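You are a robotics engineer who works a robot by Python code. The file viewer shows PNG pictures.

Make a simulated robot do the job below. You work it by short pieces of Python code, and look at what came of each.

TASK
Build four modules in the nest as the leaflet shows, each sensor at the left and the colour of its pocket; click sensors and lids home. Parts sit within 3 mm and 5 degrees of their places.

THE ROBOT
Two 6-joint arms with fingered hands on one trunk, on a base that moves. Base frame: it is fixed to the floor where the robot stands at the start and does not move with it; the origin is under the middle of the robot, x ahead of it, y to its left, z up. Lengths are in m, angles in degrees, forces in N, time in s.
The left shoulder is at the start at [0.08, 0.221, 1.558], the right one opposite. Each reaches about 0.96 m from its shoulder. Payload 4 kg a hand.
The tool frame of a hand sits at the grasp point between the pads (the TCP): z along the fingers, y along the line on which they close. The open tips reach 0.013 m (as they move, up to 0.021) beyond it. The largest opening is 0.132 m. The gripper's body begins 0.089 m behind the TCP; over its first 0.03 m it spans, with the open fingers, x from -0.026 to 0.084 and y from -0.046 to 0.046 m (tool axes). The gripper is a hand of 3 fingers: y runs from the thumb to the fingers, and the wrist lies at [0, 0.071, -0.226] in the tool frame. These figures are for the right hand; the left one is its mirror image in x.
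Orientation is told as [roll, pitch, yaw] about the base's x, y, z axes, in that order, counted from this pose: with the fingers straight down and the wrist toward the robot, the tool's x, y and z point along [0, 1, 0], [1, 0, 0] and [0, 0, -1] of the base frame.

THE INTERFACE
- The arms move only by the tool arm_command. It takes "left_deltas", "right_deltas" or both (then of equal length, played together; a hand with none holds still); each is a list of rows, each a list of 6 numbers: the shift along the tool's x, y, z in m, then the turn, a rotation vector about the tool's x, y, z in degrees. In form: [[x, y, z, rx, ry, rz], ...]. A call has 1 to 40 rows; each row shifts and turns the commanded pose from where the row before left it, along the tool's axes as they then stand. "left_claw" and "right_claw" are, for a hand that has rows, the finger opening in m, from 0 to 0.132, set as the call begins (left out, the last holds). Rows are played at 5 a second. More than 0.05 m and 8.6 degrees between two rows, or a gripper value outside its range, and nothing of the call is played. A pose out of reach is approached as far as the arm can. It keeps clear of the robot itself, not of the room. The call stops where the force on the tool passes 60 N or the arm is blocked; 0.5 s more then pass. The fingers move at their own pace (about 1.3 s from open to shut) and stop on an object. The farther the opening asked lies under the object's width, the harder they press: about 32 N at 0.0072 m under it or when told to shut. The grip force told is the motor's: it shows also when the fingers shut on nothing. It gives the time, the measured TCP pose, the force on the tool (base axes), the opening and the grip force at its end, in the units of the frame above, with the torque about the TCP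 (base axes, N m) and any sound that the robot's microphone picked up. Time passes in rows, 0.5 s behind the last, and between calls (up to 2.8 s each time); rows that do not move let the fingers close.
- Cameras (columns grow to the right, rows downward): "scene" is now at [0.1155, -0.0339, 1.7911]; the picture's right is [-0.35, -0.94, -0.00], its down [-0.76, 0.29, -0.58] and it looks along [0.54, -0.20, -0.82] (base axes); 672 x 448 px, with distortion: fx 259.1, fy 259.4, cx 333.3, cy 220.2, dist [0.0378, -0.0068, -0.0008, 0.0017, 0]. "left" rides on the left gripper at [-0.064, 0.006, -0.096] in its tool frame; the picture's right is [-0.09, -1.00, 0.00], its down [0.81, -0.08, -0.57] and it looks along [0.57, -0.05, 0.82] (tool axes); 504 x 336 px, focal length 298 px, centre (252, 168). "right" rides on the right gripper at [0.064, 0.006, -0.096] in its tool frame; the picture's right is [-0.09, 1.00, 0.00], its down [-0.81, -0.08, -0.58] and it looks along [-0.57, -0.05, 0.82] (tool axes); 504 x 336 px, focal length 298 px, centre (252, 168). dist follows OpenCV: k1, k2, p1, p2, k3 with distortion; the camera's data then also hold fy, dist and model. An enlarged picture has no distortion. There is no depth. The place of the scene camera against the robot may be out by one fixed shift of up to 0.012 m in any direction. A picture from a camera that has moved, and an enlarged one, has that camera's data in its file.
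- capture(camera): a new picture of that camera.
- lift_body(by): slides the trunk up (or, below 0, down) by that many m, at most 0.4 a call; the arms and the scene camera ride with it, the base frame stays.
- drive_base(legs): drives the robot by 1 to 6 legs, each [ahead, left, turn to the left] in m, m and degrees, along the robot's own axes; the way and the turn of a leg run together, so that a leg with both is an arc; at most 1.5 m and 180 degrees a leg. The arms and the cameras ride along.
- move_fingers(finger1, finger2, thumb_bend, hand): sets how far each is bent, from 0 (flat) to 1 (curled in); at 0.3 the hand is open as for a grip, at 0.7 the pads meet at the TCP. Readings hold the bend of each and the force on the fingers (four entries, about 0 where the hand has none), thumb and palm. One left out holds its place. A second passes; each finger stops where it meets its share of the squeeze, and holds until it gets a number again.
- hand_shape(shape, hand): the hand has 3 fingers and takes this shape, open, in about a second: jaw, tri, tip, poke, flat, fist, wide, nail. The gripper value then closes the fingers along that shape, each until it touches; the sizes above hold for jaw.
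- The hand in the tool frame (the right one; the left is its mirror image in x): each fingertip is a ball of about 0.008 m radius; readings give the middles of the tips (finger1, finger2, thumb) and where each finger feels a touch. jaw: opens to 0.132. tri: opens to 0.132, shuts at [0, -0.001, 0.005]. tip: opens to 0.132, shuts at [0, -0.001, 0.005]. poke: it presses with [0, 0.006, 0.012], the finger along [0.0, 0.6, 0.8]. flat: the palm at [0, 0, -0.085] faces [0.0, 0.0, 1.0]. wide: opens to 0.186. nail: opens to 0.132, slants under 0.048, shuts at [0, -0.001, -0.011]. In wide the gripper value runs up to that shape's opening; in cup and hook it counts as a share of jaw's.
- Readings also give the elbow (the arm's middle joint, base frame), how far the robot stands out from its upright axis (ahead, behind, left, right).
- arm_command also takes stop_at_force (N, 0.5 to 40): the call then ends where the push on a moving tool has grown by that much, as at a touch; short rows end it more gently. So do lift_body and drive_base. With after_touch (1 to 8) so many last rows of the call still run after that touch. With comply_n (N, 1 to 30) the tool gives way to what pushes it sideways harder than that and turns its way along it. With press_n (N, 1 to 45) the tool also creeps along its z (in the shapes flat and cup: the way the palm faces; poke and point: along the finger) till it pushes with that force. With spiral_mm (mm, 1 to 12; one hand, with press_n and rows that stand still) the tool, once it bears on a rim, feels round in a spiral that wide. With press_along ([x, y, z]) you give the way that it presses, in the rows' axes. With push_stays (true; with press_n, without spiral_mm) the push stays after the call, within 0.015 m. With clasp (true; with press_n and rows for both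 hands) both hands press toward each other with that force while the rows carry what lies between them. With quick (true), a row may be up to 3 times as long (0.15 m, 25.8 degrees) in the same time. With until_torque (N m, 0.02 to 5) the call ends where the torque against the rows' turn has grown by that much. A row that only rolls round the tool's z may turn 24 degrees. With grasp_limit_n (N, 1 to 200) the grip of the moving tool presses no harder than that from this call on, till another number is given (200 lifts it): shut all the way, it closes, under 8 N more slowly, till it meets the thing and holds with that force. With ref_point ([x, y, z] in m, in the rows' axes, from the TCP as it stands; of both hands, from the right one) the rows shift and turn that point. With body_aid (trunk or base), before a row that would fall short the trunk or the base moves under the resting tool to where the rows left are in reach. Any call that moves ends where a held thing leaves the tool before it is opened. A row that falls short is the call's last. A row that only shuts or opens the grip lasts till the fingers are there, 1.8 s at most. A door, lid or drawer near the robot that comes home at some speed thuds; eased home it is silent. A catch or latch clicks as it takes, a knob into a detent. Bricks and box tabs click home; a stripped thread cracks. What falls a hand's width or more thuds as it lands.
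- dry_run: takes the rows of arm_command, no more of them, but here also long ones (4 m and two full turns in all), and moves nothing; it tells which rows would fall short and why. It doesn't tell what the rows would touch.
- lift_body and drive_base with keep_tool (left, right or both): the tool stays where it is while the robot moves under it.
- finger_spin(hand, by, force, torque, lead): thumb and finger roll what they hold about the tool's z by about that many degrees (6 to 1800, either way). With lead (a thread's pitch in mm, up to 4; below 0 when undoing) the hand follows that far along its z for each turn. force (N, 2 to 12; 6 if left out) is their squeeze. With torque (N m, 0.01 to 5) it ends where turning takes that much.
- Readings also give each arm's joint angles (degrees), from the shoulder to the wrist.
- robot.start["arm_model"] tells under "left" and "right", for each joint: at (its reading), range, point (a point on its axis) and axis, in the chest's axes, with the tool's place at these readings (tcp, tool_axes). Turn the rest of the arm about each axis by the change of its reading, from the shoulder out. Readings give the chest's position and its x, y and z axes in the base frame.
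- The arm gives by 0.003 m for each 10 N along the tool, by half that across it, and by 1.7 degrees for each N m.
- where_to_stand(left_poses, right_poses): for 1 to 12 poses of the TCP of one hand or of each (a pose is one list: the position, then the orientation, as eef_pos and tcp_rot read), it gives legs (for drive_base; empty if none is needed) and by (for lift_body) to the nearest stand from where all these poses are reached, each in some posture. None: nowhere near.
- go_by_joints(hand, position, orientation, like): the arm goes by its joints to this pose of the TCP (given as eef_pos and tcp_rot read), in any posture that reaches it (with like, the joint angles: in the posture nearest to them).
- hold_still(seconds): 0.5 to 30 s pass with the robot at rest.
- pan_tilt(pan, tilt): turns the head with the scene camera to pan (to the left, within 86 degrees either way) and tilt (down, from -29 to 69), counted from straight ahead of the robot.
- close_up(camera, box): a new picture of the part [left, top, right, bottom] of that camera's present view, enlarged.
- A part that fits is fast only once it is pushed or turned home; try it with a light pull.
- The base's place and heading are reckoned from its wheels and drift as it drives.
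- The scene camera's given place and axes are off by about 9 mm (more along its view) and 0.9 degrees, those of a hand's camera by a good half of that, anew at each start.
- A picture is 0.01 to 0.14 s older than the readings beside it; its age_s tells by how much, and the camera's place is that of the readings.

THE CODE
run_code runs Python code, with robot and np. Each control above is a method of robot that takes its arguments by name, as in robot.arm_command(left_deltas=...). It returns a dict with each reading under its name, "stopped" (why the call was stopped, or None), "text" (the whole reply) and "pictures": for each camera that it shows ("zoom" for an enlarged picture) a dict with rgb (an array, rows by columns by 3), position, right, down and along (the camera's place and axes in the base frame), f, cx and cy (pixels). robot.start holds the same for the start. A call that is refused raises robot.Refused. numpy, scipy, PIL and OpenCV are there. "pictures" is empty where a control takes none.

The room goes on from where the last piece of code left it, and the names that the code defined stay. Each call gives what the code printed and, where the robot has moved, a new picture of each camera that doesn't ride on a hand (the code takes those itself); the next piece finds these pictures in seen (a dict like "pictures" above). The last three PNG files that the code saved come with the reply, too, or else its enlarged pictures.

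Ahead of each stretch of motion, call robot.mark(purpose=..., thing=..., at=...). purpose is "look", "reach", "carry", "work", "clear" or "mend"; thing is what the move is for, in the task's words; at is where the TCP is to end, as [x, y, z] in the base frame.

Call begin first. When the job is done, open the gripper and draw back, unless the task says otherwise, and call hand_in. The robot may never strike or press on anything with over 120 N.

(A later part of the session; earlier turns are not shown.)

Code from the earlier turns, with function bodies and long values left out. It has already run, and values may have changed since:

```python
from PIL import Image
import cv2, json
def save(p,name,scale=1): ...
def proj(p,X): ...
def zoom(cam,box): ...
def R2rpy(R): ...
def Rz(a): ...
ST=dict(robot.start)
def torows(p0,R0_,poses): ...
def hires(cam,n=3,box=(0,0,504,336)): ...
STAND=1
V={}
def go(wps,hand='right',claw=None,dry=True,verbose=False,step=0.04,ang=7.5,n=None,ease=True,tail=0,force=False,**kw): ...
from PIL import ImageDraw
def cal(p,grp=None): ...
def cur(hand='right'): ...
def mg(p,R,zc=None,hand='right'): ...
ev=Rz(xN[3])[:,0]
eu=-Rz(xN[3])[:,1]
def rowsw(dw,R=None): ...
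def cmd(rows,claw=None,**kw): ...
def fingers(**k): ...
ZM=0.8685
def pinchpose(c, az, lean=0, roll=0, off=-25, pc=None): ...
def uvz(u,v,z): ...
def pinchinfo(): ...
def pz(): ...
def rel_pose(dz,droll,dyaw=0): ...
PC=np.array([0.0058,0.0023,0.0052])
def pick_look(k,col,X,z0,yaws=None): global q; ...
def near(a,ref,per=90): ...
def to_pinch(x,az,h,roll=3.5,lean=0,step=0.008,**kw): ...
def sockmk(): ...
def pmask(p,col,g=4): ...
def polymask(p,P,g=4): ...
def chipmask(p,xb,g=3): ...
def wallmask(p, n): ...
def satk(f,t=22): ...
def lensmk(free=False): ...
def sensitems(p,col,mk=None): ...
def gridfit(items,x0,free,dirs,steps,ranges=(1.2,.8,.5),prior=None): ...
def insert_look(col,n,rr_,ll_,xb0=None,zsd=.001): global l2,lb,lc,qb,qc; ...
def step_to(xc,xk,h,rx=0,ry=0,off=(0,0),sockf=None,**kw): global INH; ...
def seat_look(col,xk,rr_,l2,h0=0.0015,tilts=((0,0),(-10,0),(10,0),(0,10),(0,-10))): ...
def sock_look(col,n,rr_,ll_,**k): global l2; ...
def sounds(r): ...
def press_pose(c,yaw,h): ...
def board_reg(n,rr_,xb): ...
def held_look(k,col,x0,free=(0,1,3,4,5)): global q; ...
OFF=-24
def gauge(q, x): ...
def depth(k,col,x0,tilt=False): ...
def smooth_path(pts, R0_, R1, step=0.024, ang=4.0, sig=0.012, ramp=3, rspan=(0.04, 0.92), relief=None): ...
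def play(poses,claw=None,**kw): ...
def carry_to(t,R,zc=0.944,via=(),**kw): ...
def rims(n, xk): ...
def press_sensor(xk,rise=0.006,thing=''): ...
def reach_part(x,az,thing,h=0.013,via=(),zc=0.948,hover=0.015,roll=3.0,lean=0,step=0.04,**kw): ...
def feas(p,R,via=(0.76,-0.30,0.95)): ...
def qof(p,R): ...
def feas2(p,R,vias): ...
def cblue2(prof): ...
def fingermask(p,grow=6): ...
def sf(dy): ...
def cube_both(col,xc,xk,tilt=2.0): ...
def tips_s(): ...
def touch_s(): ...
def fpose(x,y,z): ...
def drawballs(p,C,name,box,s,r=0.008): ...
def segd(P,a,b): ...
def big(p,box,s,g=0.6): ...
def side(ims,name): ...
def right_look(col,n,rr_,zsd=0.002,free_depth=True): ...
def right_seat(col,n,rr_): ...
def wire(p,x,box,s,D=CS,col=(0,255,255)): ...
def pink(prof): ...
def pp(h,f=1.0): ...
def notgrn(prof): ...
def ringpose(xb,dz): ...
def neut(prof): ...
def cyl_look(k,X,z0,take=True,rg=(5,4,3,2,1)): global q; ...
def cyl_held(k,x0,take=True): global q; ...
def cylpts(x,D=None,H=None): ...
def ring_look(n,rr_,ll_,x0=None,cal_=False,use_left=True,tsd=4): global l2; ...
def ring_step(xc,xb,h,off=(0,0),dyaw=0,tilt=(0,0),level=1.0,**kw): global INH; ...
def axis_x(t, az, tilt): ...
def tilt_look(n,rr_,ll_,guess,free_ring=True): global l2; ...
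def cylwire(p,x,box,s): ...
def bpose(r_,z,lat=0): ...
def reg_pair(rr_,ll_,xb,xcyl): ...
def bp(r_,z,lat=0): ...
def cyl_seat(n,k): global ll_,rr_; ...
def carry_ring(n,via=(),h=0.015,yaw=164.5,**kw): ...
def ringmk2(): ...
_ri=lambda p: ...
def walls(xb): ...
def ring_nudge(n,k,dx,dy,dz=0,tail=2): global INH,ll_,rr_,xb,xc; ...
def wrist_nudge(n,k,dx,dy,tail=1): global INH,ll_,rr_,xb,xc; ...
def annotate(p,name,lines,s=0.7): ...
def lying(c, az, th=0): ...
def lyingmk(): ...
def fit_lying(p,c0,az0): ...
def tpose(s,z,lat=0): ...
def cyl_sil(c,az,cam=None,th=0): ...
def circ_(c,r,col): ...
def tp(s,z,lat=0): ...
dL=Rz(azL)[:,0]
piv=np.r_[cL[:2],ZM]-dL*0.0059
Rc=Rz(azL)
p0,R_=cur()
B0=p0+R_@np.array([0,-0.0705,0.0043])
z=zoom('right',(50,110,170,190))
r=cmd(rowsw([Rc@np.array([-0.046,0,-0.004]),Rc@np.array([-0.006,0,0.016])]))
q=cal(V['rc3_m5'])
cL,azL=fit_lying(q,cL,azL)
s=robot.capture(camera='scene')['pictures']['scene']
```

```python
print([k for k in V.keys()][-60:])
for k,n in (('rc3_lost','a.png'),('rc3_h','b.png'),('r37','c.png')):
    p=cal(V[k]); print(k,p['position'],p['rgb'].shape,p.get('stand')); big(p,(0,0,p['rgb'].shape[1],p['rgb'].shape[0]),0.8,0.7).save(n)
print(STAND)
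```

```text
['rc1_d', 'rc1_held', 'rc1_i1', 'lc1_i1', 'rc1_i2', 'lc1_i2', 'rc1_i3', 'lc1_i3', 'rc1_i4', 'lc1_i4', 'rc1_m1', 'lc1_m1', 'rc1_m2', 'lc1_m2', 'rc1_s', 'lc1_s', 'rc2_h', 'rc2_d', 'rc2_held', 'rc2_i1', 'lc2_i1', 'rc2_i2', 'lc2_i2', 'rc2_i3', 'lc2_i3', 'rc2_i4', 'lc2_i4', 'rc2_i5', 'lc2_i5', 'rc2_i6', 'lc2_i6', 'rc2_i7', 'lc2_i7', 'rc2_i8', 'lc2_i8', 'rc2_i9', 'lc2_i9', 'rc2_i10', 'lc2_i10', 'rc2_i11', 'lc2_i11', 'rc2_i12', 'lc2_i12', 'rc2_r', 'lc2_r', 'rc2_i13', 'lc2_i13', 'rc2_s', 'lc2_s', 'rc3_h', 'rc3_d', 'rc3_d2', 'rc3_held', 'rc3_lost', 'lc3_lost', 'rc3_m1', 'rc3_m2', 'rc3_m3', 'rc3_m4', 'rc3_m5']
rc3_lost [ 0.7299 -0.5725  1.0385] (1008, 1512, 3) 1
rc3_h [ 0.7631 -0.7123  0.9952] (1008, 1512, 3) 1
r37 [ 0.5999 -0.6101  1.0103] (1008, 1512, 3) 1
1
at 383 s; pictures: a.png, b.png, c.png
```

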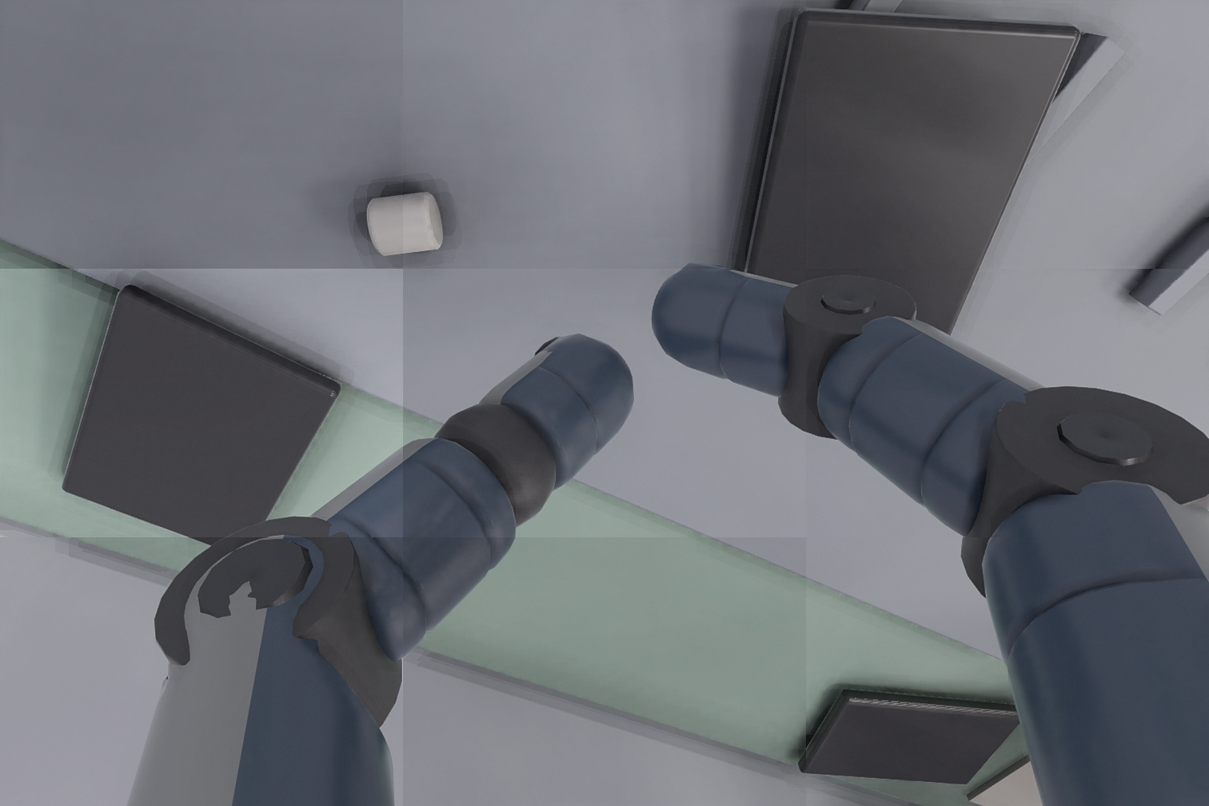

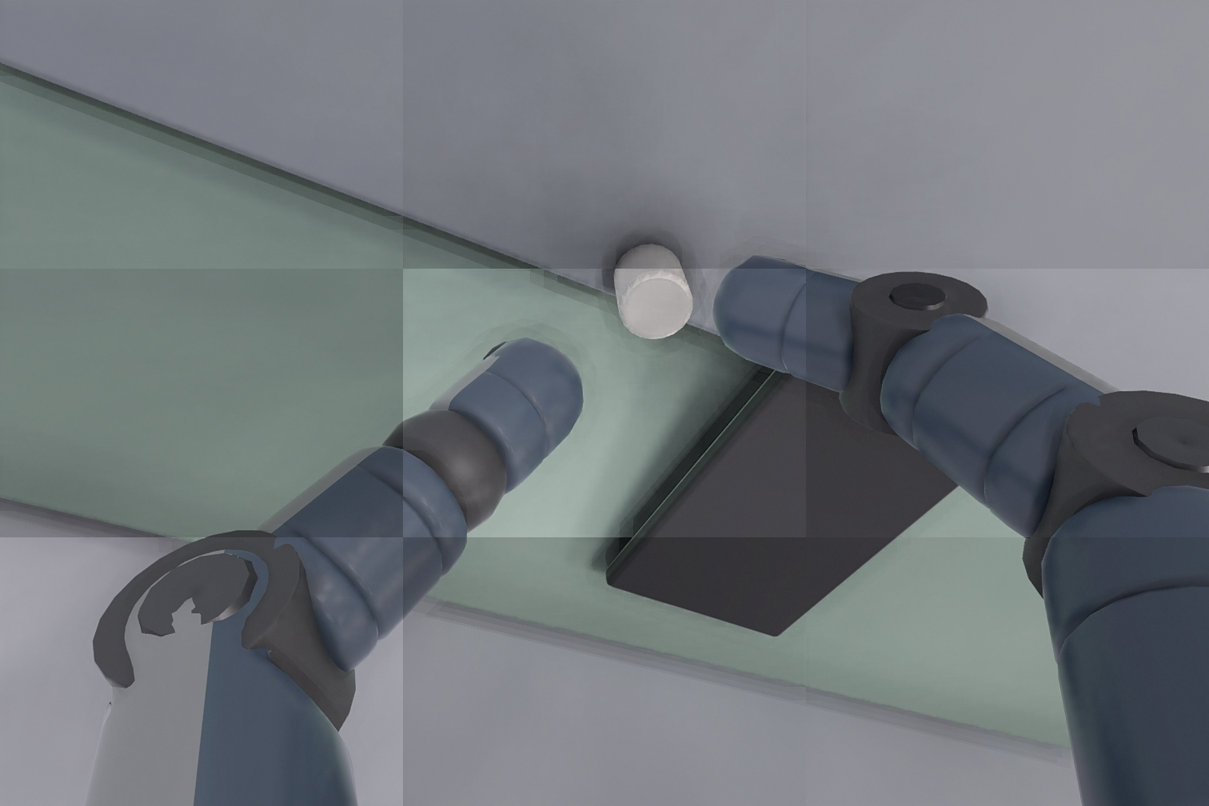

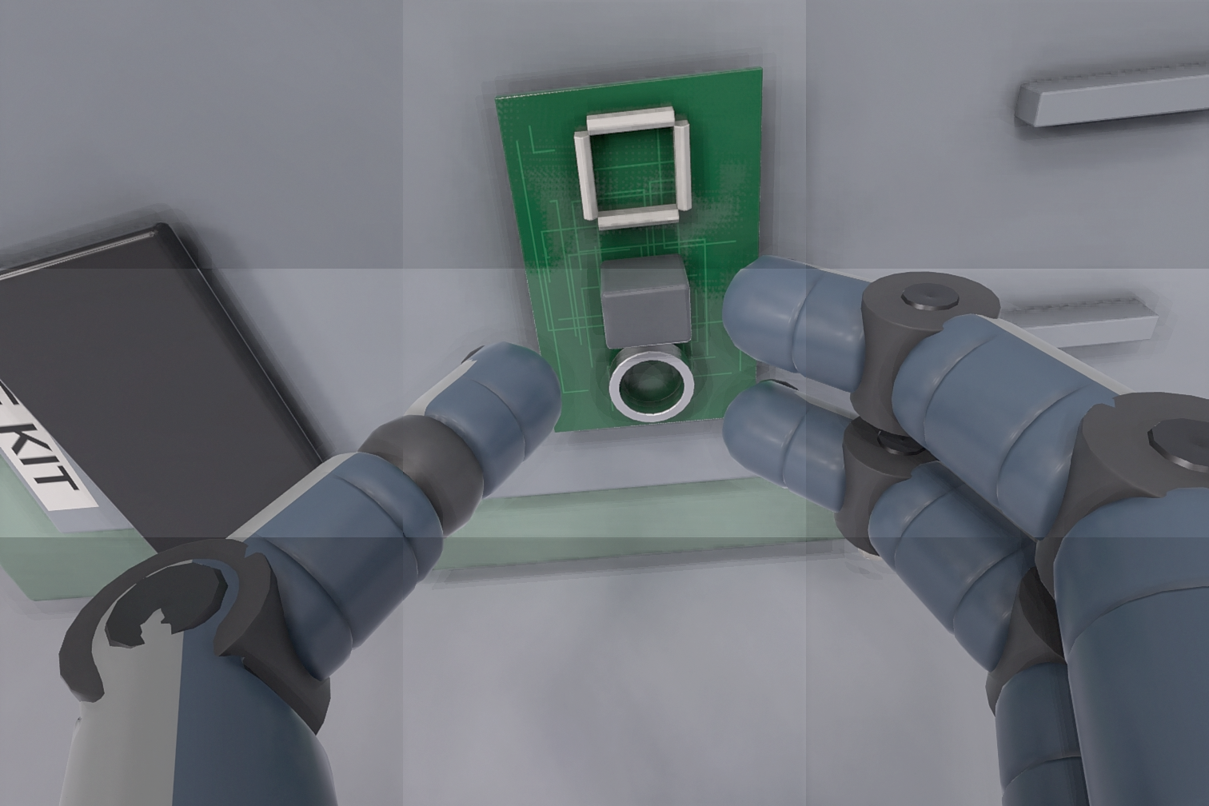

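```python
def topple(off,H=8.5,mu=0.4,tau=0.004,push=None,th0=0,L=14.0,D=13.2,ch=1.1,T=0.9,vth=50,trace=False,W=8.0):
    # mm, unit mass; x outward (foot side), rib top z=0 for -W<x<0, floor z=-H ; vectorised over off
    off=np.atleast_1d(np.array(off,float)); n=len(off); a,b=L/2,D/2
    Vx=np.array([[a,-b+ch],[a,b-ch],[a-ch,b],[-a+ch,b],[-a,b-ch],[-a,-b+ch],[-a+ch,-b],[a-ch,-b]]); E=np.roll(Vx,-1,0)-Vx; El=np.linalg.norm(E,axis=1); Nn=np.c_[E[:,1],-E[:,0]]/El[:,None]
    k2=(3*b*b+L*L)/12; x=off.copy(); z=np.full(n,b); th=np.full(n,-np.radians(th0)); vx=np.zeros(n); vz=np.zeros(n); w=np.zeros(n); dt=tau/40; K=0.4/tau**2*2; B=0.4*2/tau*1.2; out=[]
    for it in range(int(T/dt)):
        t=it*dt; c,s=np.cos(th),np.sin(th); Fx=np.zeros(n); Fz=np.full(n,-9810.); M=np.zeros(n)
        def con(rx,rz,nx,nz,pen,ux=0):
            nonlocal Fx,Fz,M
            px=vx-w*rz-ux; pz=vz+w*rx; vn=px*nx+pz*nz; vt=-px*nz+pz*nx; fn=np.where(pen>0,np.maximum(0,K*pen*10-B*vn),0); ft=np.clip(-vt*B*6,-mu*fn,mu*fn)
            fx=fn*nx-ft*nz; fz=fn*nz+ft*nx; Fx=Fx+fx; Fz=Fz+fz; M=M+rx*fz-rz*fx
        for v in Vx:
            rx=c*v[0]-s*v[1]; rz=s*v[0]+c*v[1]; X=x+rx; Z=z+rz
            con(rx,rz,0.,1.,-H-Z)
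            ins=(X<0)&(X>-W)&(Z<0); top=(-Z<-X)
            if ins.any(): con(rx,rz,np.where(top,0.,1.),np.where(top,1.,0.),np.where(ins,np.minimum(-Z,-X),-1))
        for cx_ in (0.,-W):
            lx=c*(cx_-x)+s*(-z); lz=-s*(cx_-x)+c*(-z); d=(lx[:,None]-Vx[:,0])*Nn[:,0]+(lz[:,None]-Vx[:,1])*Nn[:,1]; j=d.argmax(1); dm=d.max(1)
            if (dm<0).any(): con(cx_-x,-z,-(c*Nn[j,0]-s*Nn[j,1]),-(s*Nn[j,0]+c*Nn[j,1]),-dm)
        balls=[(off+a+8+min(vth*t,30),10.5,vth*(vth*t<30)),(off-a-8+(push*t if push else -min(vth*t,3)),10.5,push or 0)]
        for bx,bz,ux in balls:
            lx=c*(bx-x)+s*(bz-z); lz=-s*(bx-x)+c*(bz-z); u=np.clip(((lx[:,None]-Vx[:,0])*E[:,0]+(lz[:,None]-Vx[:,1])*E[:,1])/El**2,0,1); qx=Vx[:,0]+u*E[:,0]; qz=Vx[:,1]+u*E[:,1]; dd=np.hypot(qx-lx[:,None],qz-lz[:,None]); j=dd.argmin(1); i=np.arange(n); dm=dd[i,j]
            if (dm<8).any():
                qx,qz=qx[i,j],qz[i,j]; nx=(qx-lx)/dm; nz=(qz-lz)/dm; con(c*qx-s*qz,s*qx+c*qz,c*nx-s*nz,s*nx+c*nz,8-dm,ux)
        vx=vx+Fx*dt; vz=vz+Fz*dt; w=w+M/k2*dt; x=x+vx*dt; z=z+vz*dt; th=th+w*dt
        if it%20==0: out.append(np.c_[x,z,-np.degrees(th)])
    return np.array(out)
import time
offs=[0.3,0.7,1,1.5,2,3,4,5]
for H in (8.5,):
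  for mu in (0.3,0.5,1.0):
    t0=time.time(); o=topple(offs,H,mu,0.005,T=0.6); print(H,mu,'end',o[-1,:,2].round(0),'max',o[:,:,2].max(0).round(0),'x',o[-1,:,0].round(1),round(time.time()-t0,1))
```

```text
8.5 0.3 end [90. 90. 90. 90. 90. 90. 90. 90.] max [93. 93. 92. 93. 92. 91. 91. 91.] x [10.9 10.7 10.8 11.2 11.6 15.  15.2 14.1] 2.1
8.5 0.5 end [90. 90. 90. 90. 90. 90. 90. 90.] max [99. 95. 93. 93. 91. 94. 91. 92.] x [ 9.   9.9 10.2 11.  11.9 13.4 15.4 14.7] 1.7
8.5 1.0 end [90. 90. 90. 90. 90. 90. 90. 90.] max [104. 100.  98.  94.  92.  94.  92.  91.] x [ 7.5  8.7  9.5 10.8 11.6 13.4 15.3 14.8] 2.3
at 383 s; pictures: none, as the robot has not moved
```

```python
for H,mu,tau,vth,push in [(8.5,0.4,0.002,50,None),(8.5,0.4,0.02,50,None),(8.5,0.4,0.005,15,None),(8.5,0.4,0.005,150,None),(8.5,0.4,0.005,3000,None),(8.5,0.8,0.005,3000,None),(7.3,0.4,0.005,50,None),(8.5,0.8,0.01,25,None)]:
    o=topple(offs,H,mu,tau,vth=vth,T=0.9 if vth<30 else 0.6); print(H,mu,tau,vth,'end',o[-1,:,2].round(0),'max',o[:,:,2].max(0).round(0),'x',o[-1,:,0].round(1))
def topview(p,z,u0,u1,v0,v1,s=2000):
    U,Vv=np.meshgrid(np.arange(u1,u0,-1/s),np.arange(v1,v0,-1/s),indexing='ij'); P=U[...,None]*eu+Vv[...,None]*ev+[0,0,z]
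    uv=proj(p,P.reshape(-1,3)).reshape(U.shape+(2,)).astype(np.float32); ok=((P-p['position'])@p['along']>0.02)
    im=cv2.remap(np.asarray(p['rgb']).astype(np.uint8),uv[...,0]-0.5,uv[...,1]-0.5,cv2.INTER_LINEAR); im[~ok]=0
    im=Image.fromarray(((im/255.)**0.7*255).astype(np.uint8)); d=ImageDraw.Draw(im)
    for u in np.arange(np.ceil(u0*20)/20,u1,0.05): d.line([(0,(u1-u)*s),(12,(u1-u)*s)],fill=(255,255,0)); d.text((14,(u1-u)*s-5),f'{u:.2f}',fill=(255,255,0))
    for v in np.arange(np.ceil(v0*20)/20,v1,0.05): d.line([((v1-v)*s,0),((v1-v)*s,12)],fill=(255,255,0)); d.text(((v1-v)*s-12,14),f'{v:.2f}',fill=(255,255,0))
    return im
for k,p in V.items():
    if isinstance(p,dict) and p.get('cam')=='right' and p.get('stand')==1 and p['position'][1]<-0.2: print(k,np.round([p['position']@eu,p['position']@ev,p['position'][2]],3),np.round(R2rpy(p['tcp'][1])),end='; ')
```

```text
8.5 0.4 0.002 50 end [90. 90. 90. 90. 90. 90. 90. 90.] max [93. 93. 93. 90. 91. 92. 90. 90.] x [ 9.6 10.5 10.8 11.8 13.  13.9 15.2 15.3]
8.5 0.4 0.02 50 end [90. 90. 90. 90. 90. 90. 90. 90.] max [100. 102. 102. 103. 104. 103.  93.  93.] x [ 8.8  9.   9.1  9.7 10.1 11.5 13.7 14.9]
8.5 0.4 0.005 15 end [90. 90. 90. 90. 90. 90. 90. 90.] max [91. 91. 91. 91. 91. 91. 91. 91.] x [ 9.1  9.8  9.8 10.4 11.1 12.4 13.8 14.5]
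8.5 0.4 0.005 150 end [180. 180. 180. 180. 180. 180.  90.  90.] max [182. 181. 182. 181. 181. 181.  96.  96.] x [25.2 25.3 25.6 26.1 26.6 27.5 16.1 18.5]
8.5 0.4 0.005 3000 end [180. 180. 180. 180. 180. 180.  90.  90.] max [182. 181. 182. 181. 181. 181.  96.  96.] x [25.2 25.3 25.6 26.1 26.6 27.5 16.1 18.5]
8.5 0.8 0.005 3000 end [180. 180. 180. 180. 180. 180.  90.  90.] max [182. 182. 182. 182. 182. 181.  97. 108.] x [22.  22.5 23.  23.8 24.6 26.1 14.3 15.1]
7.3 0.4 0.005 50 end [90. 90. 90. 90. 90. 90. 90. 90.] max [92. 91. 91. 91. 91. 91. 91. 91.] x [11.  11.4 11.7 12.5 13.4 14.  14.7 15.5]
8.5 0.8 0.01 25 end [90. 90. 90. 90. 90. 90. 90. 90.] max [97. 97. 96. 94. 91. 91. 91. 91.] x [ 8.7  9.1  9.3  9.7 10.6 12.5 13.9 14.9]
r0 [ 0.732 -0.35   1.098] [ 0.  0. 64.]; r1 [ 0.738 -0.095  1.081] [ -0.   0. 117.]; r2 [ 0.76  -0.071  0.986] [  0.   0. 117.]; r3 [ 0.76  -0.071  0.986] [ -0.   0. 117.]; r6 [ 0.97  -0.332  1.074] [  4.  -5. 126.]; r7 [ 0.97  -0.314  0.993] [  3.  -4. 125.]; r10 [ 0.933 -0.321  0.993] [ -0.  -0. -16.]; r13 [ 0.932 -0.489  1.013] [-22.  -0.  77.]; r14 [ 0.951 -0.484  0.956] [-22.  -0.  77.]; r26 [ 0.757 -0.106  1.01 ] [-10.  -8.  19.]; r27 [ 0.757 -0.106  1.01 ] [-10.  -8.  19.]; r28 [ 0.763 -0.106  0.98 ] [-8. -5. 19.]; r29 [ 0.762 -0.106  0.978] [-8. -5. 19.]; r37 [ 0.747 -0.43   1.015] [ -0.  -0. -16.]; rt [ 0.593 -0.308  0.985] [ -0.   0. -23.]; rg [ 0.593 -0.308  0.985] [ -0.   0. -23.]; r40 [ 0.591 -0.31   1.008] [  0.   0. -23.]; r44 [ 0.703 -0.078  1.018] [ 20.   9. 129.]; r45 [ 0.71 -0.1   0.99] [ 15.   2. 125.]; r46 [ 0.709 -0.096  0.987] [ 14.   2. 125.]; r47 [ 0.728 -0.143  0.914] [-44. -26. 135.]; r48 [ 0.728 -0.143  0.906] [-44. -26. 135.]; r49 [ 0.732 -0.072  0.984] [  1.  -3. 114.]; r50 [ 0.734 -0.077  0.978] [  2.  -3. 118.]; r51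 [ 0.734 -0.077  0.978] [  2.  -3. 118.]; r52 [ 0.733 -0.078  0.982] [  2.  -3. 118.]; r53 [ 0.733 -0.079  0.994] [  2.  -3. 118.]; r60 [ 0.689 -0.031  0.989] [  2. -24.  72.]; r61 [ 0.69  -0.1    0.964] [  5. -59.  70.]; r67 [ 0.734 -0.089  0.992] [  2.  -3. 136.]; r68 [ 0.734 -0.091  0.978] [  1.  -3. 137.]; r69 [ 0.734 -0.091  0.978] [  1.  -3. 137.]; r80 [ 0.624 -0.119  1.   ] [ 2. -3. 68.]; r81 [ 0.622 -0.117  0.987] [ 1. -2. 68.]; r82 [ 0.623 -0.117  0.986] [ 1. -2. 68.]; r83 [ 0.62  -0.115  1.022] [ 1. -2. 76.]; r84 [ 0.623 -0.124  0.982] [ 1. -3. 77.]; r85 [ 0.625 -0.124  0.984] [ 1. -3. 77.]; r94 [ 0.658 -0.25   0.997] [ 1. -3. 24.]; rb_h [ 0.658 -0.25   0.997] [ 1. -3. 24.]; rb_d [ 0.66  -0.246  0.984] [ 1. -3. 22.]; rb_held [ 0.66  -0.246  0.984] [ 1. -3. 22.]; rr_h [ 0.578 -0.225  1.013] [16.  4. 91.]; rr_d [ 0.575 -0.222  0.997] [16.  4. 89.]; rr_held [ 0.575 -0.222  0.997] [16.  4. 89.]; rc1_h [ 0.595 -0.2    1.001] [  1.  -3. 139.]; rc1_d [ 0.598 -0.201  0.985] [  1.  -3. 139.]; rc1_held [ 0.598 -0.201  0.985] [  1.  -3. 139.]; rc2_h [ 0.515 -0.134  0.993] [ 1. -3. 53.]; rc2_d [ 0.515 -0.133  0.977] [ 1. -3. 53.]; rc2_held [ 0.515 -0.133  0.977] [ 1. -3. 53.]; rc3_h [ 0.923 -0.477  1.   ] [  1.  -3. 104.]; rc3_d [ 0.922 -0.473  0.984] [  1.  -3. 104.]; rc3_d2 [ 0.922 -0.474  0.985] [  1.  -3. 104.]; rc3_held [ 0.922 -0.475  0.985] [  1.  -3. 104.]; rc3_lost [ 0.853 -0.352  1.043] [  2.  -2. 111.]; rc3_m1 [ 0.835 -0.348  1.003] [ -0.  -3. 112.]; rc3_m2 [ 0.847 -0.366  0.996] [  0.  -3. 112.]; rc3_m3 [ 0.835 -0.351  0.994] [ -0.  -3. 112.]; rc3_m4 [ 0.848 -0.364  0.988] [ -0.  -3. 112.]; rc3_m5 [ 0.86  -0.381  1.003] [ -0.  -3. 112.];
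at 383 s; pictures: none, as the robot has not moved
```

```python
box=(0.55,1.08,-0.60,-0.02)
side([topview(cal(V[k]),0.877,*box,s=1300) for k in ('r0','r6')],'a.png')
side([topview(cal(V[k]),0.877,*box,s=1300) for k in ('rb_h','rc3_lost')],'b.png')
side([topview(cal(V[k]),0.877,*box,s=1300) for k in ('r37','rc1_h')],'c.png')
```

```text
at 383 s; pictures: a.png, b.png, c.png
```

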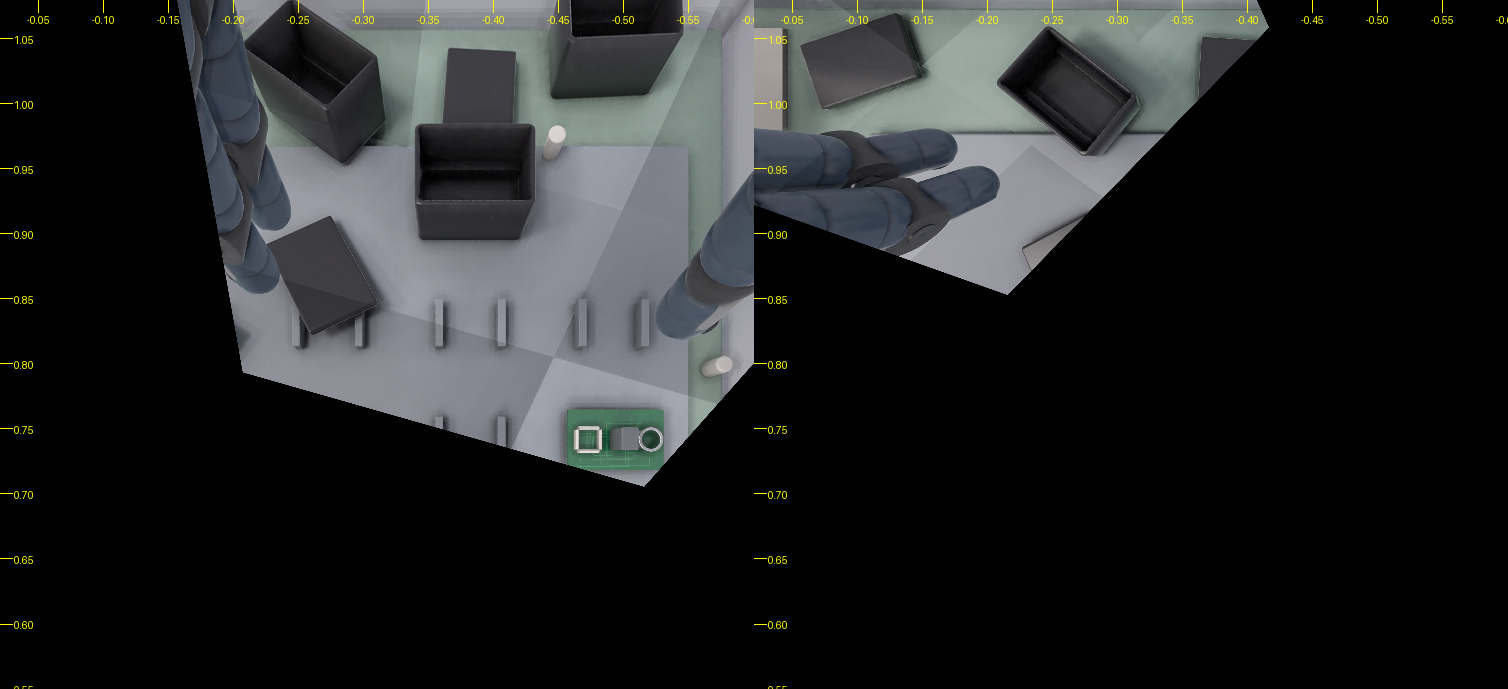

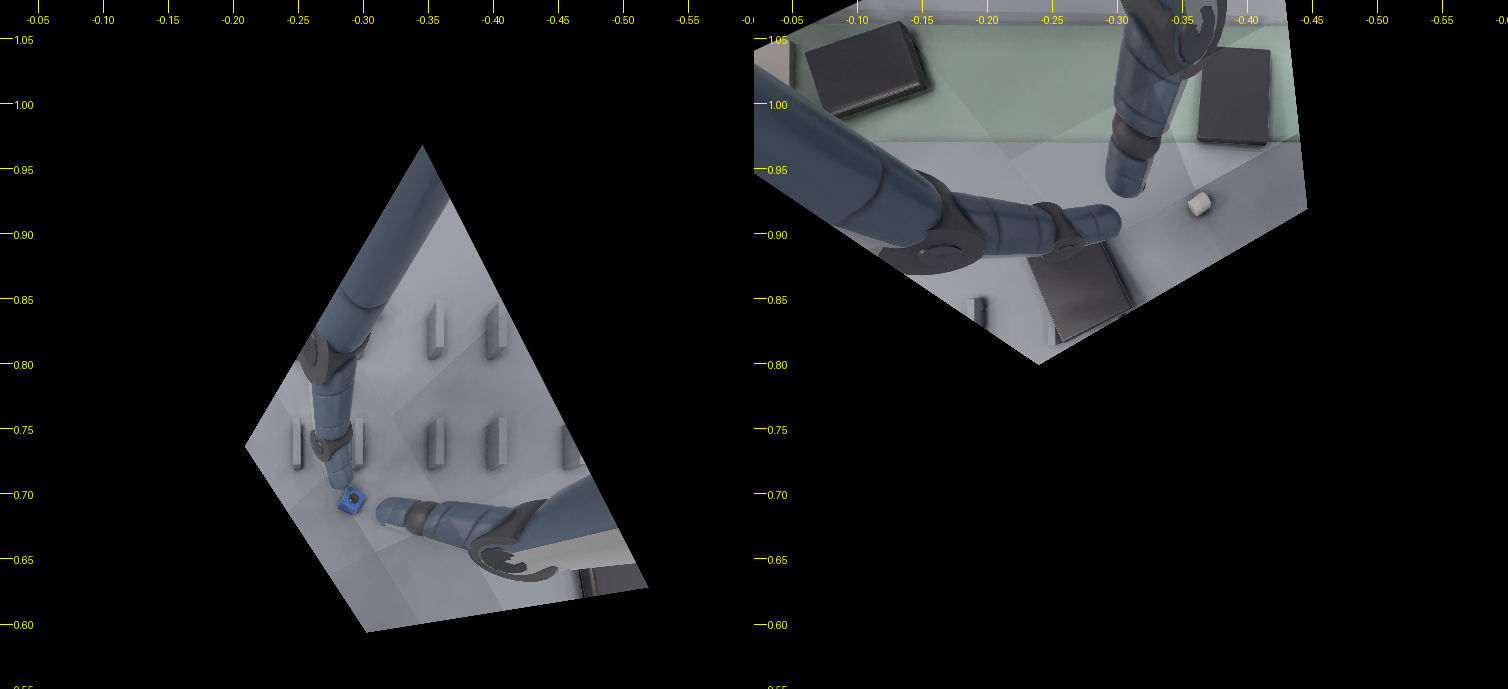

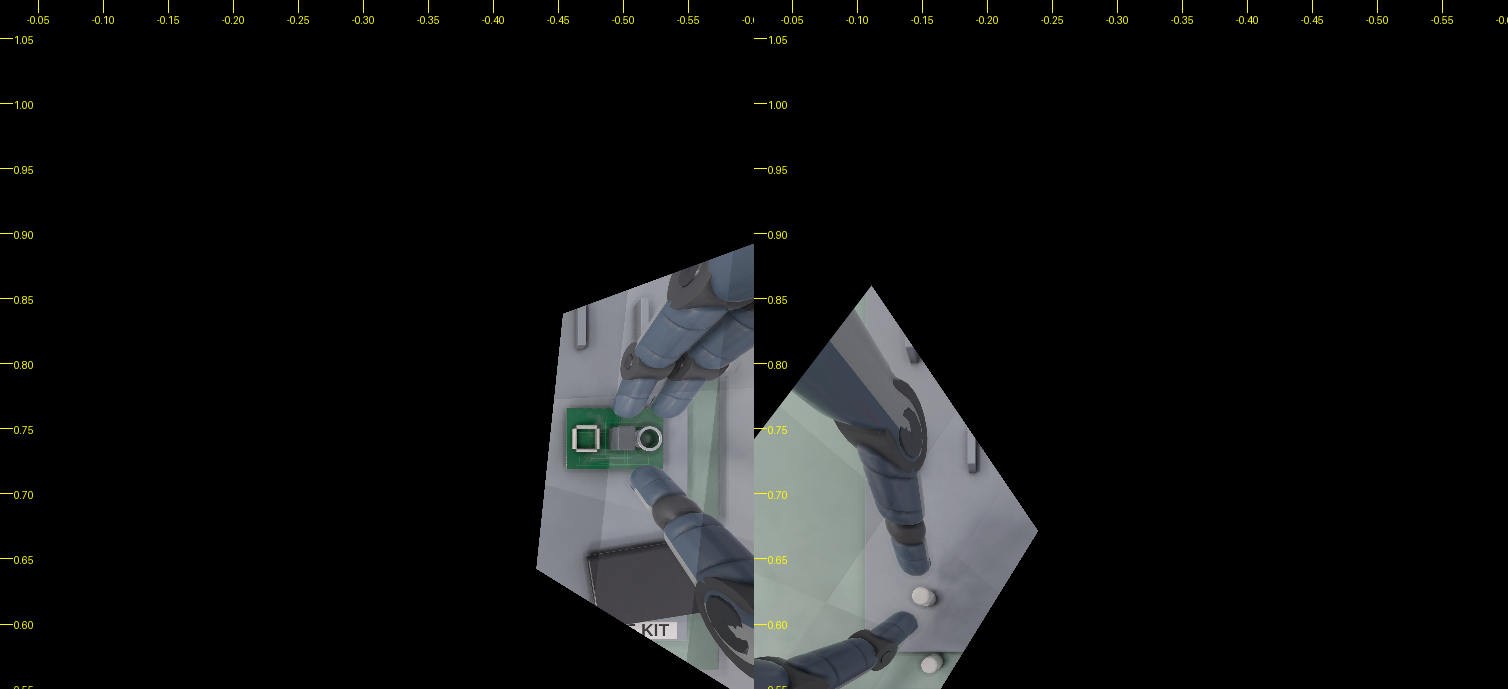

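```python
xL=np.r_[cL[:2],ZM]
pG,RG=pinchpose(np.r_[xL[:2],ZM+0.0105],azL,0,3,off=OFF); print(pG,R2rpy(RG),mg(pG,RG))
tr=uvz(0.738,-0.144-0.0033,0.877+0.0105); pR,RR_=pinchpose(tr,74.58,0,3,off=OFF); print(pR,R2rpy(RR_),mg(pR,RR_))
t2=uvz(0.738,-0.158,ZM+0.0123); 
for az in (150,158,164.6): p2,R2=pinchpose(t2,az,0,3,off=OFF); print(az,mg(p2,R2))
robot.mark(purpose='mend',thing='fallen white cylinder',at=[float(a) for a in pG])
r=go([(pG+[0,0,0.034],RG)],grasp_limit_n=30)
fingers(finger1=0.635,thumb_bend=0.645)
V['rc3_e1']=hires('right',3); q=cal(V['rc3_e1']); cL,azL=fit_lying(q,cL,azL); save(q,'b.png',0.7)
```

```text
[ 0.7978 -0.5876  0.884 ] [ 1.2211 -2.7404 88.116 ] 55(j5,el64)
[ 0.6752 -0.3439  0.8925] [ 1.2211 -2.7404 50.5508] 13(j5,el95)
150 41(j1,el101)
158 41(j1,el102)
164.6 34(j6,el102)
right rows 6 ik (np.float64(34.0), 6, 0) [  40.   11.    0.   72.  -34.  -66. -114.]
t 385.1 stopped None | pos [0.7979, -0.5884, 0.9174] rot [0.9, -2.7, 88.2] F [0.0, -0.5, 0.1] open 0.1568 grip 0.2 q [39.8, 10.1, 0.0, 73.4, -34.3, -65.5, -114.5]
  extra {"right joints allow a turn about the tool's z of": [300.0, -40.0]}
  err mm [-0.3 -2.5 -0.4] deg [-0.23 -0.19  0.14]
t 386.5 stopped None | pos [0.7979, -0.5883, 0.9176] rot [0.9, -2.7, 88.2] F [0.5, 0.0, 0.5] open 0.0376 grip 0.1 q [39.8, 10.1, 0.0, 73.5, -34.3, -65.6, -114.6]
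  extra {'left_mean force': [-0.08, -0.25, 0.09], 'right_mean force': [-0.22, -0.07, 0.1]}
  tips [[0.0112, 0.0312, 0.0101], [-0.0118, 0.1016, -0.0116], [-0.0003, -0.0196, 0.0054]] bend [0.54, 0.03, 0.64] ff [0.0, 0.0, 0.0, 0.0, 0.1, 0.0]
[  0.7913  -0.5876 112.1669] 0.7807986210335625
at 387 s; pictures: scene, a.png, b.png
```

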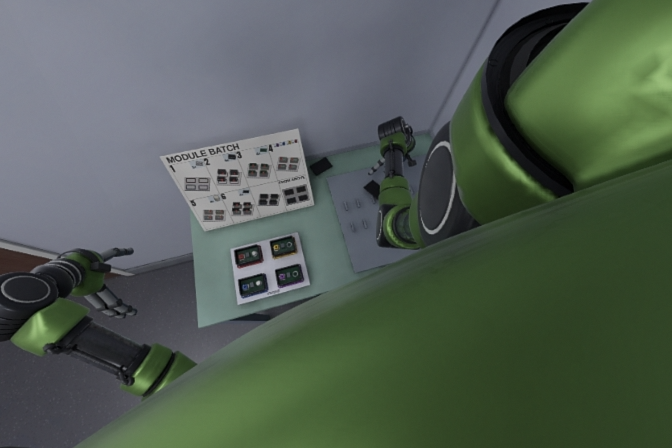

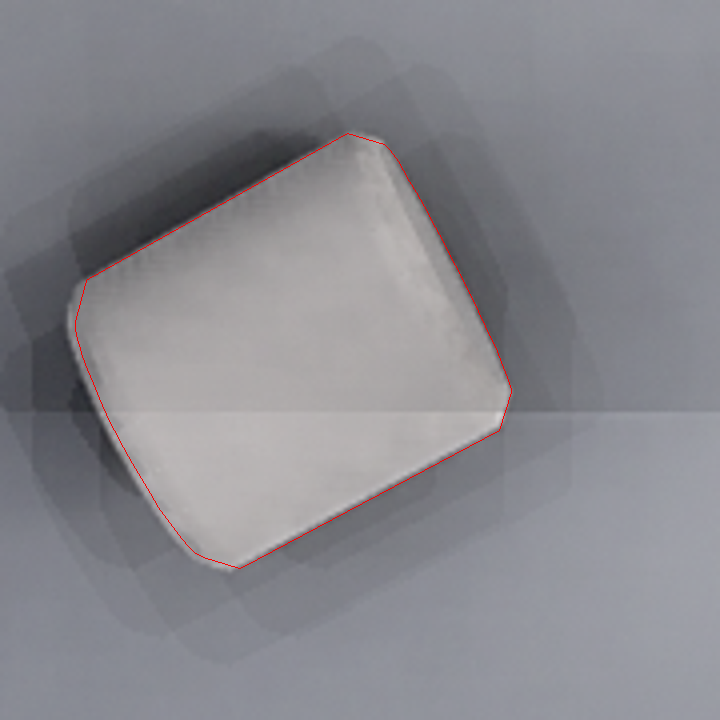

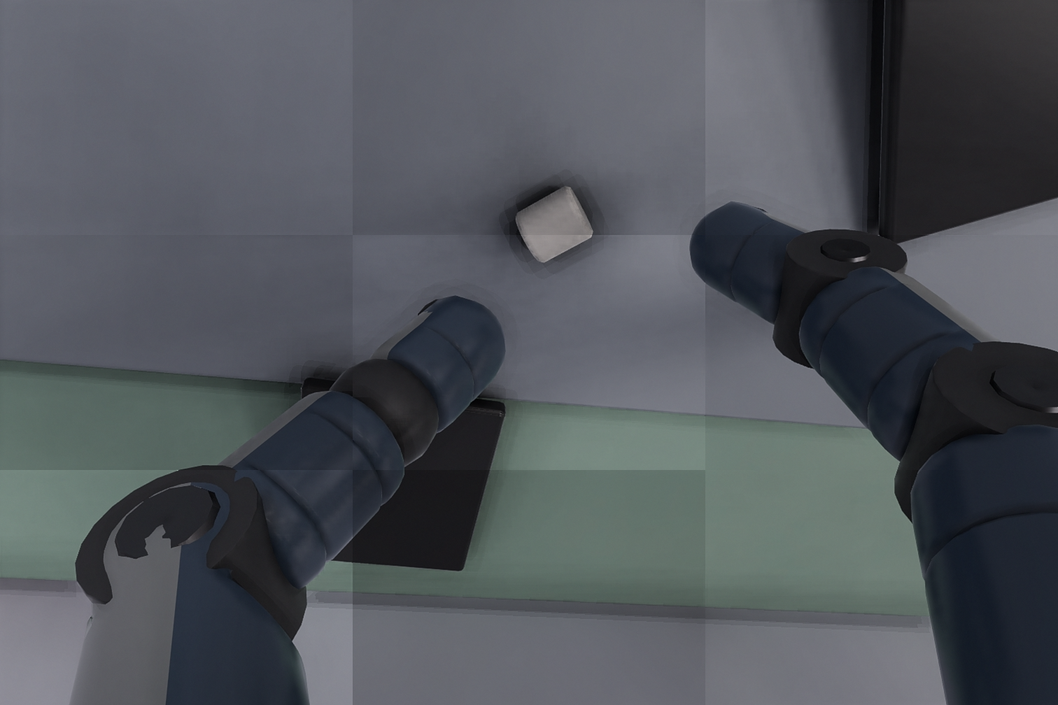

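```python
xL=np.r_[cL[:2],ZM]
r=to_pinch(xL,azL,0.0122,roll=3,step=0.010,grasp_limit_n=5); print(r['right_fingertips'],r['right_bend'])
V['rc3_e2']=hires('right',3); q=cal(V['rc3_e2']); cL,azL=fit_lying(q,cL,azL); save(q,'b.png',0.7)
p_,R_=cur(); S0=(np.r_[cL[:2],ZM],Rz(azL)); print(tips_s(),np.round((p_+R_@PC-S0[0])@S0[1]*1000,1))
```

```text
right rows 4 ik (np.float64(51.0), 5, 0) [  40.   13.    0.   64.  -36.  -60. -111.]
t 387.8 stopped None | pos [0.7978, -0.5905, 0.8865] rot [1.3, -2.7, 88.2] F [-0.1, 0.2, -0.2] open 0.0307 grip 0.1 q [39.9, 11.7, 0.0, 65.8, -36.0, -60.6, -110.8]
  extra {"right joints allow a turn about the tool's z of": [90.0, -40.0]}
  err mm [-0.4  2.3  0.6] deg [ 0.01 -0.12  0.13]
[[0.0121, 0.0253, 0.0088], [-0.0118, 0.1016, -0.0116], [-0.0003, -0.0196, 0.0054]] [0.59, 0.03, 0.64]
[  0.7918  -0.5856 111.8098] 0.8864927435797764
[[ 24.3  -2.7  10.4]
 [-21.9   3.8  11.4]] [ 0.6  0.7 12.7]
at 388 s; pictures: scene, a.png, b.png
```

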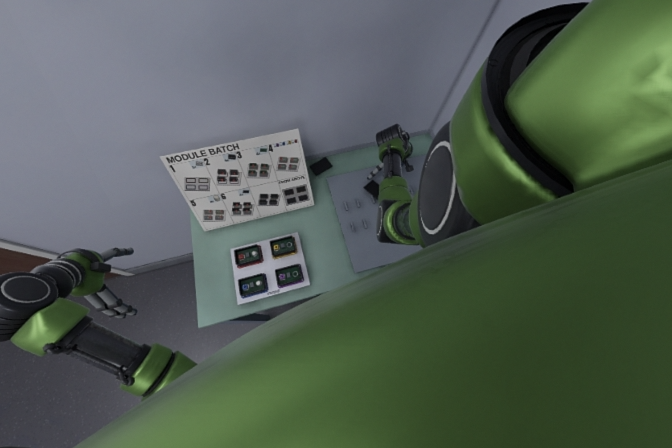

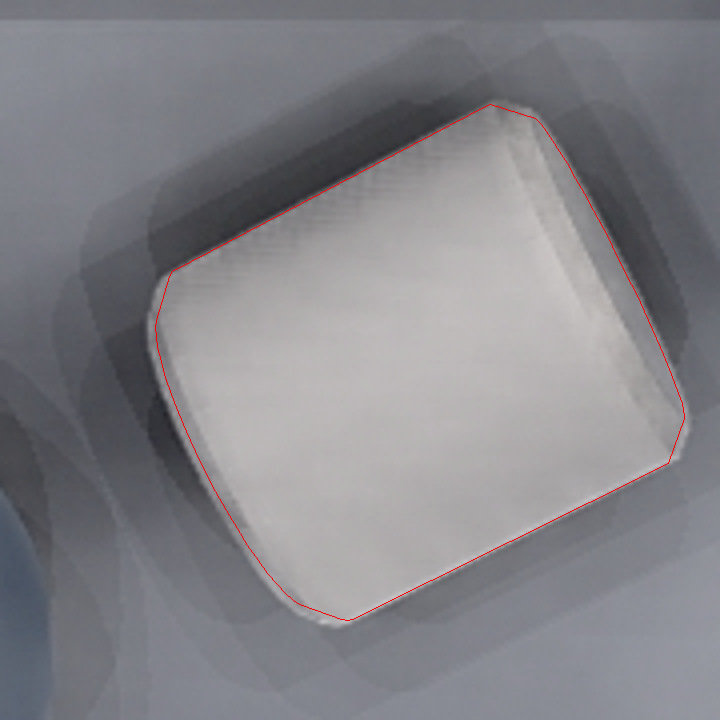

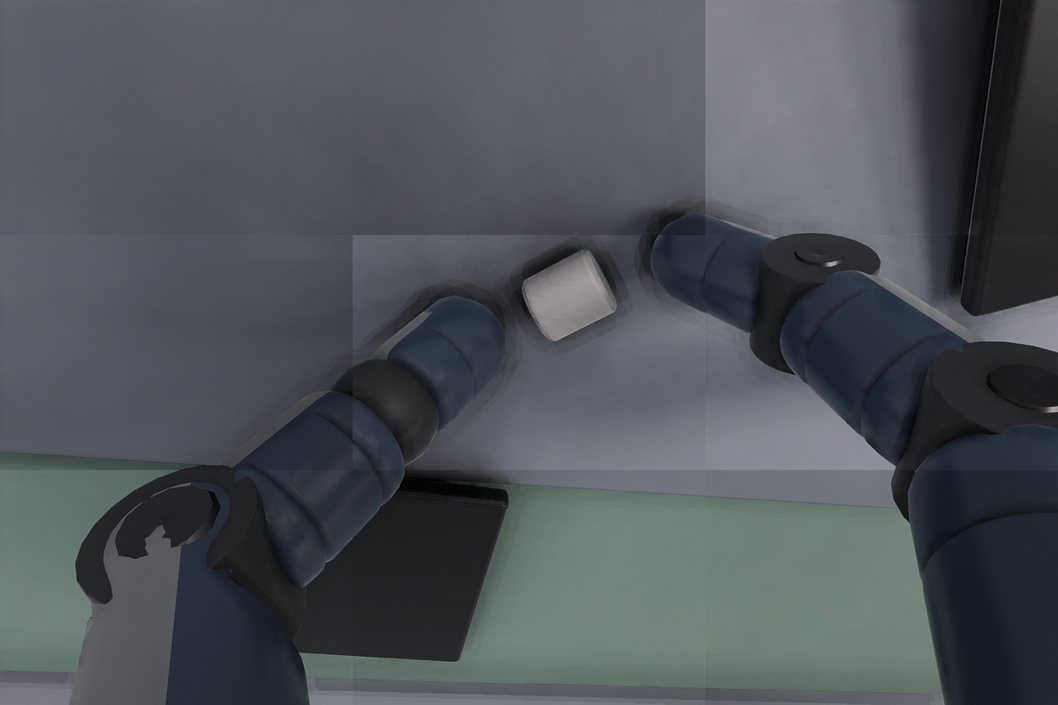

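```python
fingers(finger1=0.66,thumb_bend=0.66); print(tips_s())
r=cmd(rowsw([S0[1]@np.array([-0.2,-0.5,-2.0])/1000]),stop_at_force=2.5); print(tips_s(),r['right_finger forces'],touch_s())
p_,R_=cur(); print(np.round((p_+R_@PC-S0[0])@S0[1]*1000,1))
V['rc3_e3']=hires('right',3); q=cal(V['rc3_e3']); cL,azL=fit_lying(q,cL,azL); save(q,'b.png',0.7)
S0=(np.r_[cL[:2],ZM],Rz(azL)); print(tips_s(),np.round((p_+R_@PC-S0[0])@S0[1]*1000,1))
```

```text
t 388.8 stopped None | pos [0.7976, -0.5904, 0.8866] rot [1.1, -2.6, 88.2] F [-0.9, 0.1, 0.3] open 0.019 grip 0.0 q [39.9, 11.7, 0.0, 65.8, -36.0, -60.6, -110.8]
  extra {'left_mean force': [0.3, -0.19, -0.32], 'right_mean force': [0.34, 0.07, -0.24]}
  tips [[0.0121, 0.0161, 0.0064], [-0.0118, 0.1016, -0.0116], [-0.0008, -0.0161, 0.0043]] bend [0.65, 0.03, 0.67] ff [0.0, 0.1, 0.1, 0.0, 0.0, 0.1]
[[ 16.    1.   12.4]
 [-18.7   2.1  12.8]]
t 389.7 stopped None | pos [0.7975, -0.5895, 0.8831] rot [1.2, -2.6, 88.2] F [-0.4, -0.4, -0.8] open 0.0173 grip 0.0 q [39.8, 11.9, 0.0, 65.1, -36.2, -60.4, -110.4]
  extra {"right joints allow a turn about the tool's z of": [90.0, -40.0]}
  tips [[0.0119, 0.0155, 0.0051], [-0.0118, 0.1016, -0.0116], [0.0002, -0.0157, 0.0043]] ff [0.0, 0.1, 0.1, 0.0, 0.0, 0.1]
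[[ 15.1  -0.3  12.3]
 [-18.2   1.5  11.4]] [0.0, 0.1, 0.1, 0.0, 0.0, 0.1] []
[ 0.6 -0.6 11.5]
[  0.793   -0.5864 112.4893] 1.1653249150793472
[[ 16.3   0.4  12.3]
 [-17.    2.5  11.4]] [ 1.8  0.2 11.5]
at 390 s; pictures: scene, a.png, b.png
```

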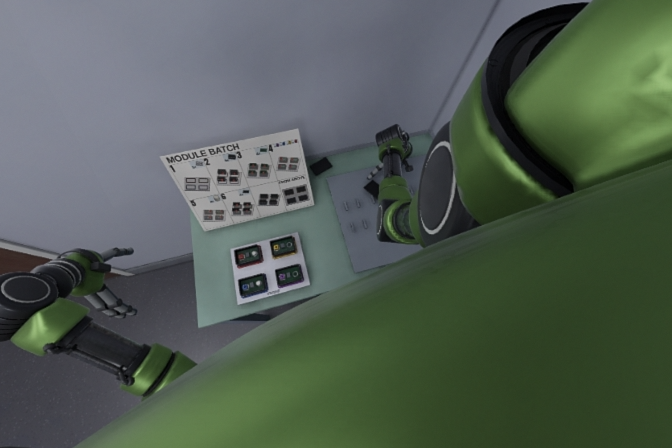

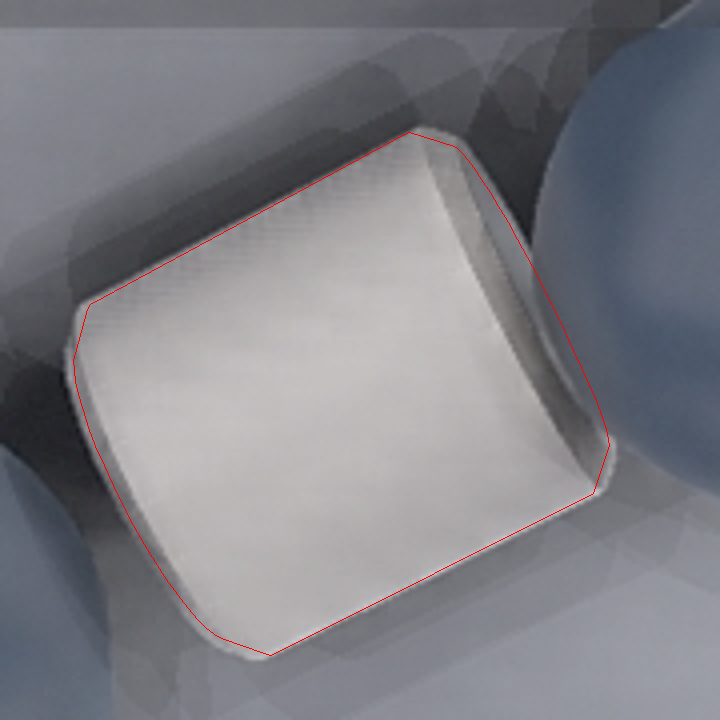

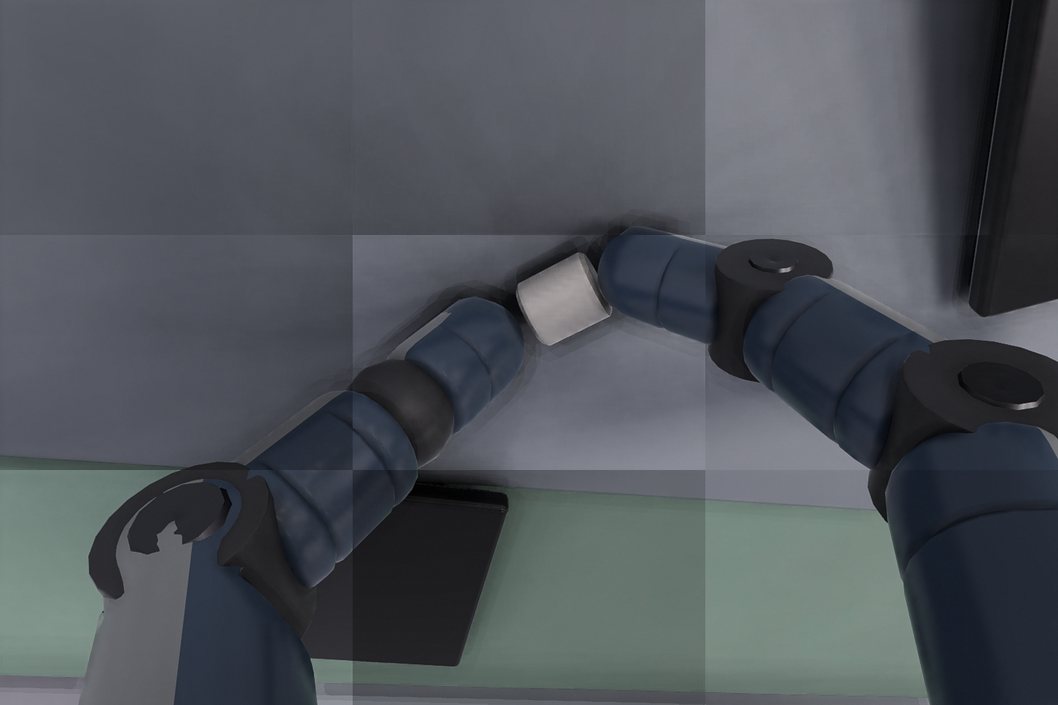

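```python
r=cmd(rowsw([S0[1]@np.array([0,-0.3,-1.3])/1000]),stop_at_force=2.5); print(tips_s(),r['right_finger forces'],touch_s())
if not r['stopped'] and abs(r['right_force'][2])<2:
    fingers(finger1=0.715,thumb_bend=0.695); pinchinfo(); print(tips_s(),touch_s())
V['rc3_e4']=hires('right',3); q=cal(V['rc3_e4']); cL,azL=fit_lying(q,cL,azL); save(q,'b.png',0.7)
```

```text
t 390.9 stopped stopped in row 1 (right hand): the force on the tool changed by as much as was asked; the commanded pose now lies on the row's line, as far along as the tool got | pos [0.798, -0.5898, 0.8833] rot [1.2, -2.6, 88.2] F [1.3, 0.3, 0.2] open 0.0174 grip 0.0 q [39.8, 12.0, 0.0, 65.2, -36.2, -60.4, -110.5]
  extra {"right joints allow a turn about the tool's z of": [90.0, -40.0], 'stopped in row 1 (right hand)': "the force on the tool changed by as much as was asked; the commanded pose now lies on the row's line, as far along as the tool got"}
  tips [[0.0119, 0.0155, 0.0051], [-0.0118, 0.1016, -0.0116], [0.0002, -0.0157, 0.0043]] ff [0.0, 0.0, 0.1, 0.0, 0.1, 0.0]
[[ 16.1   0.2  12.8]
 [-17.2   2.3  11.9]] [0.0, 0.0, 0.1, 0.0, 0.1, 0.0] []
[  0.793   -0.5866 113.2794] 1.849573028418301
at 391 s; pictures: scene, a.png, b.png
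```

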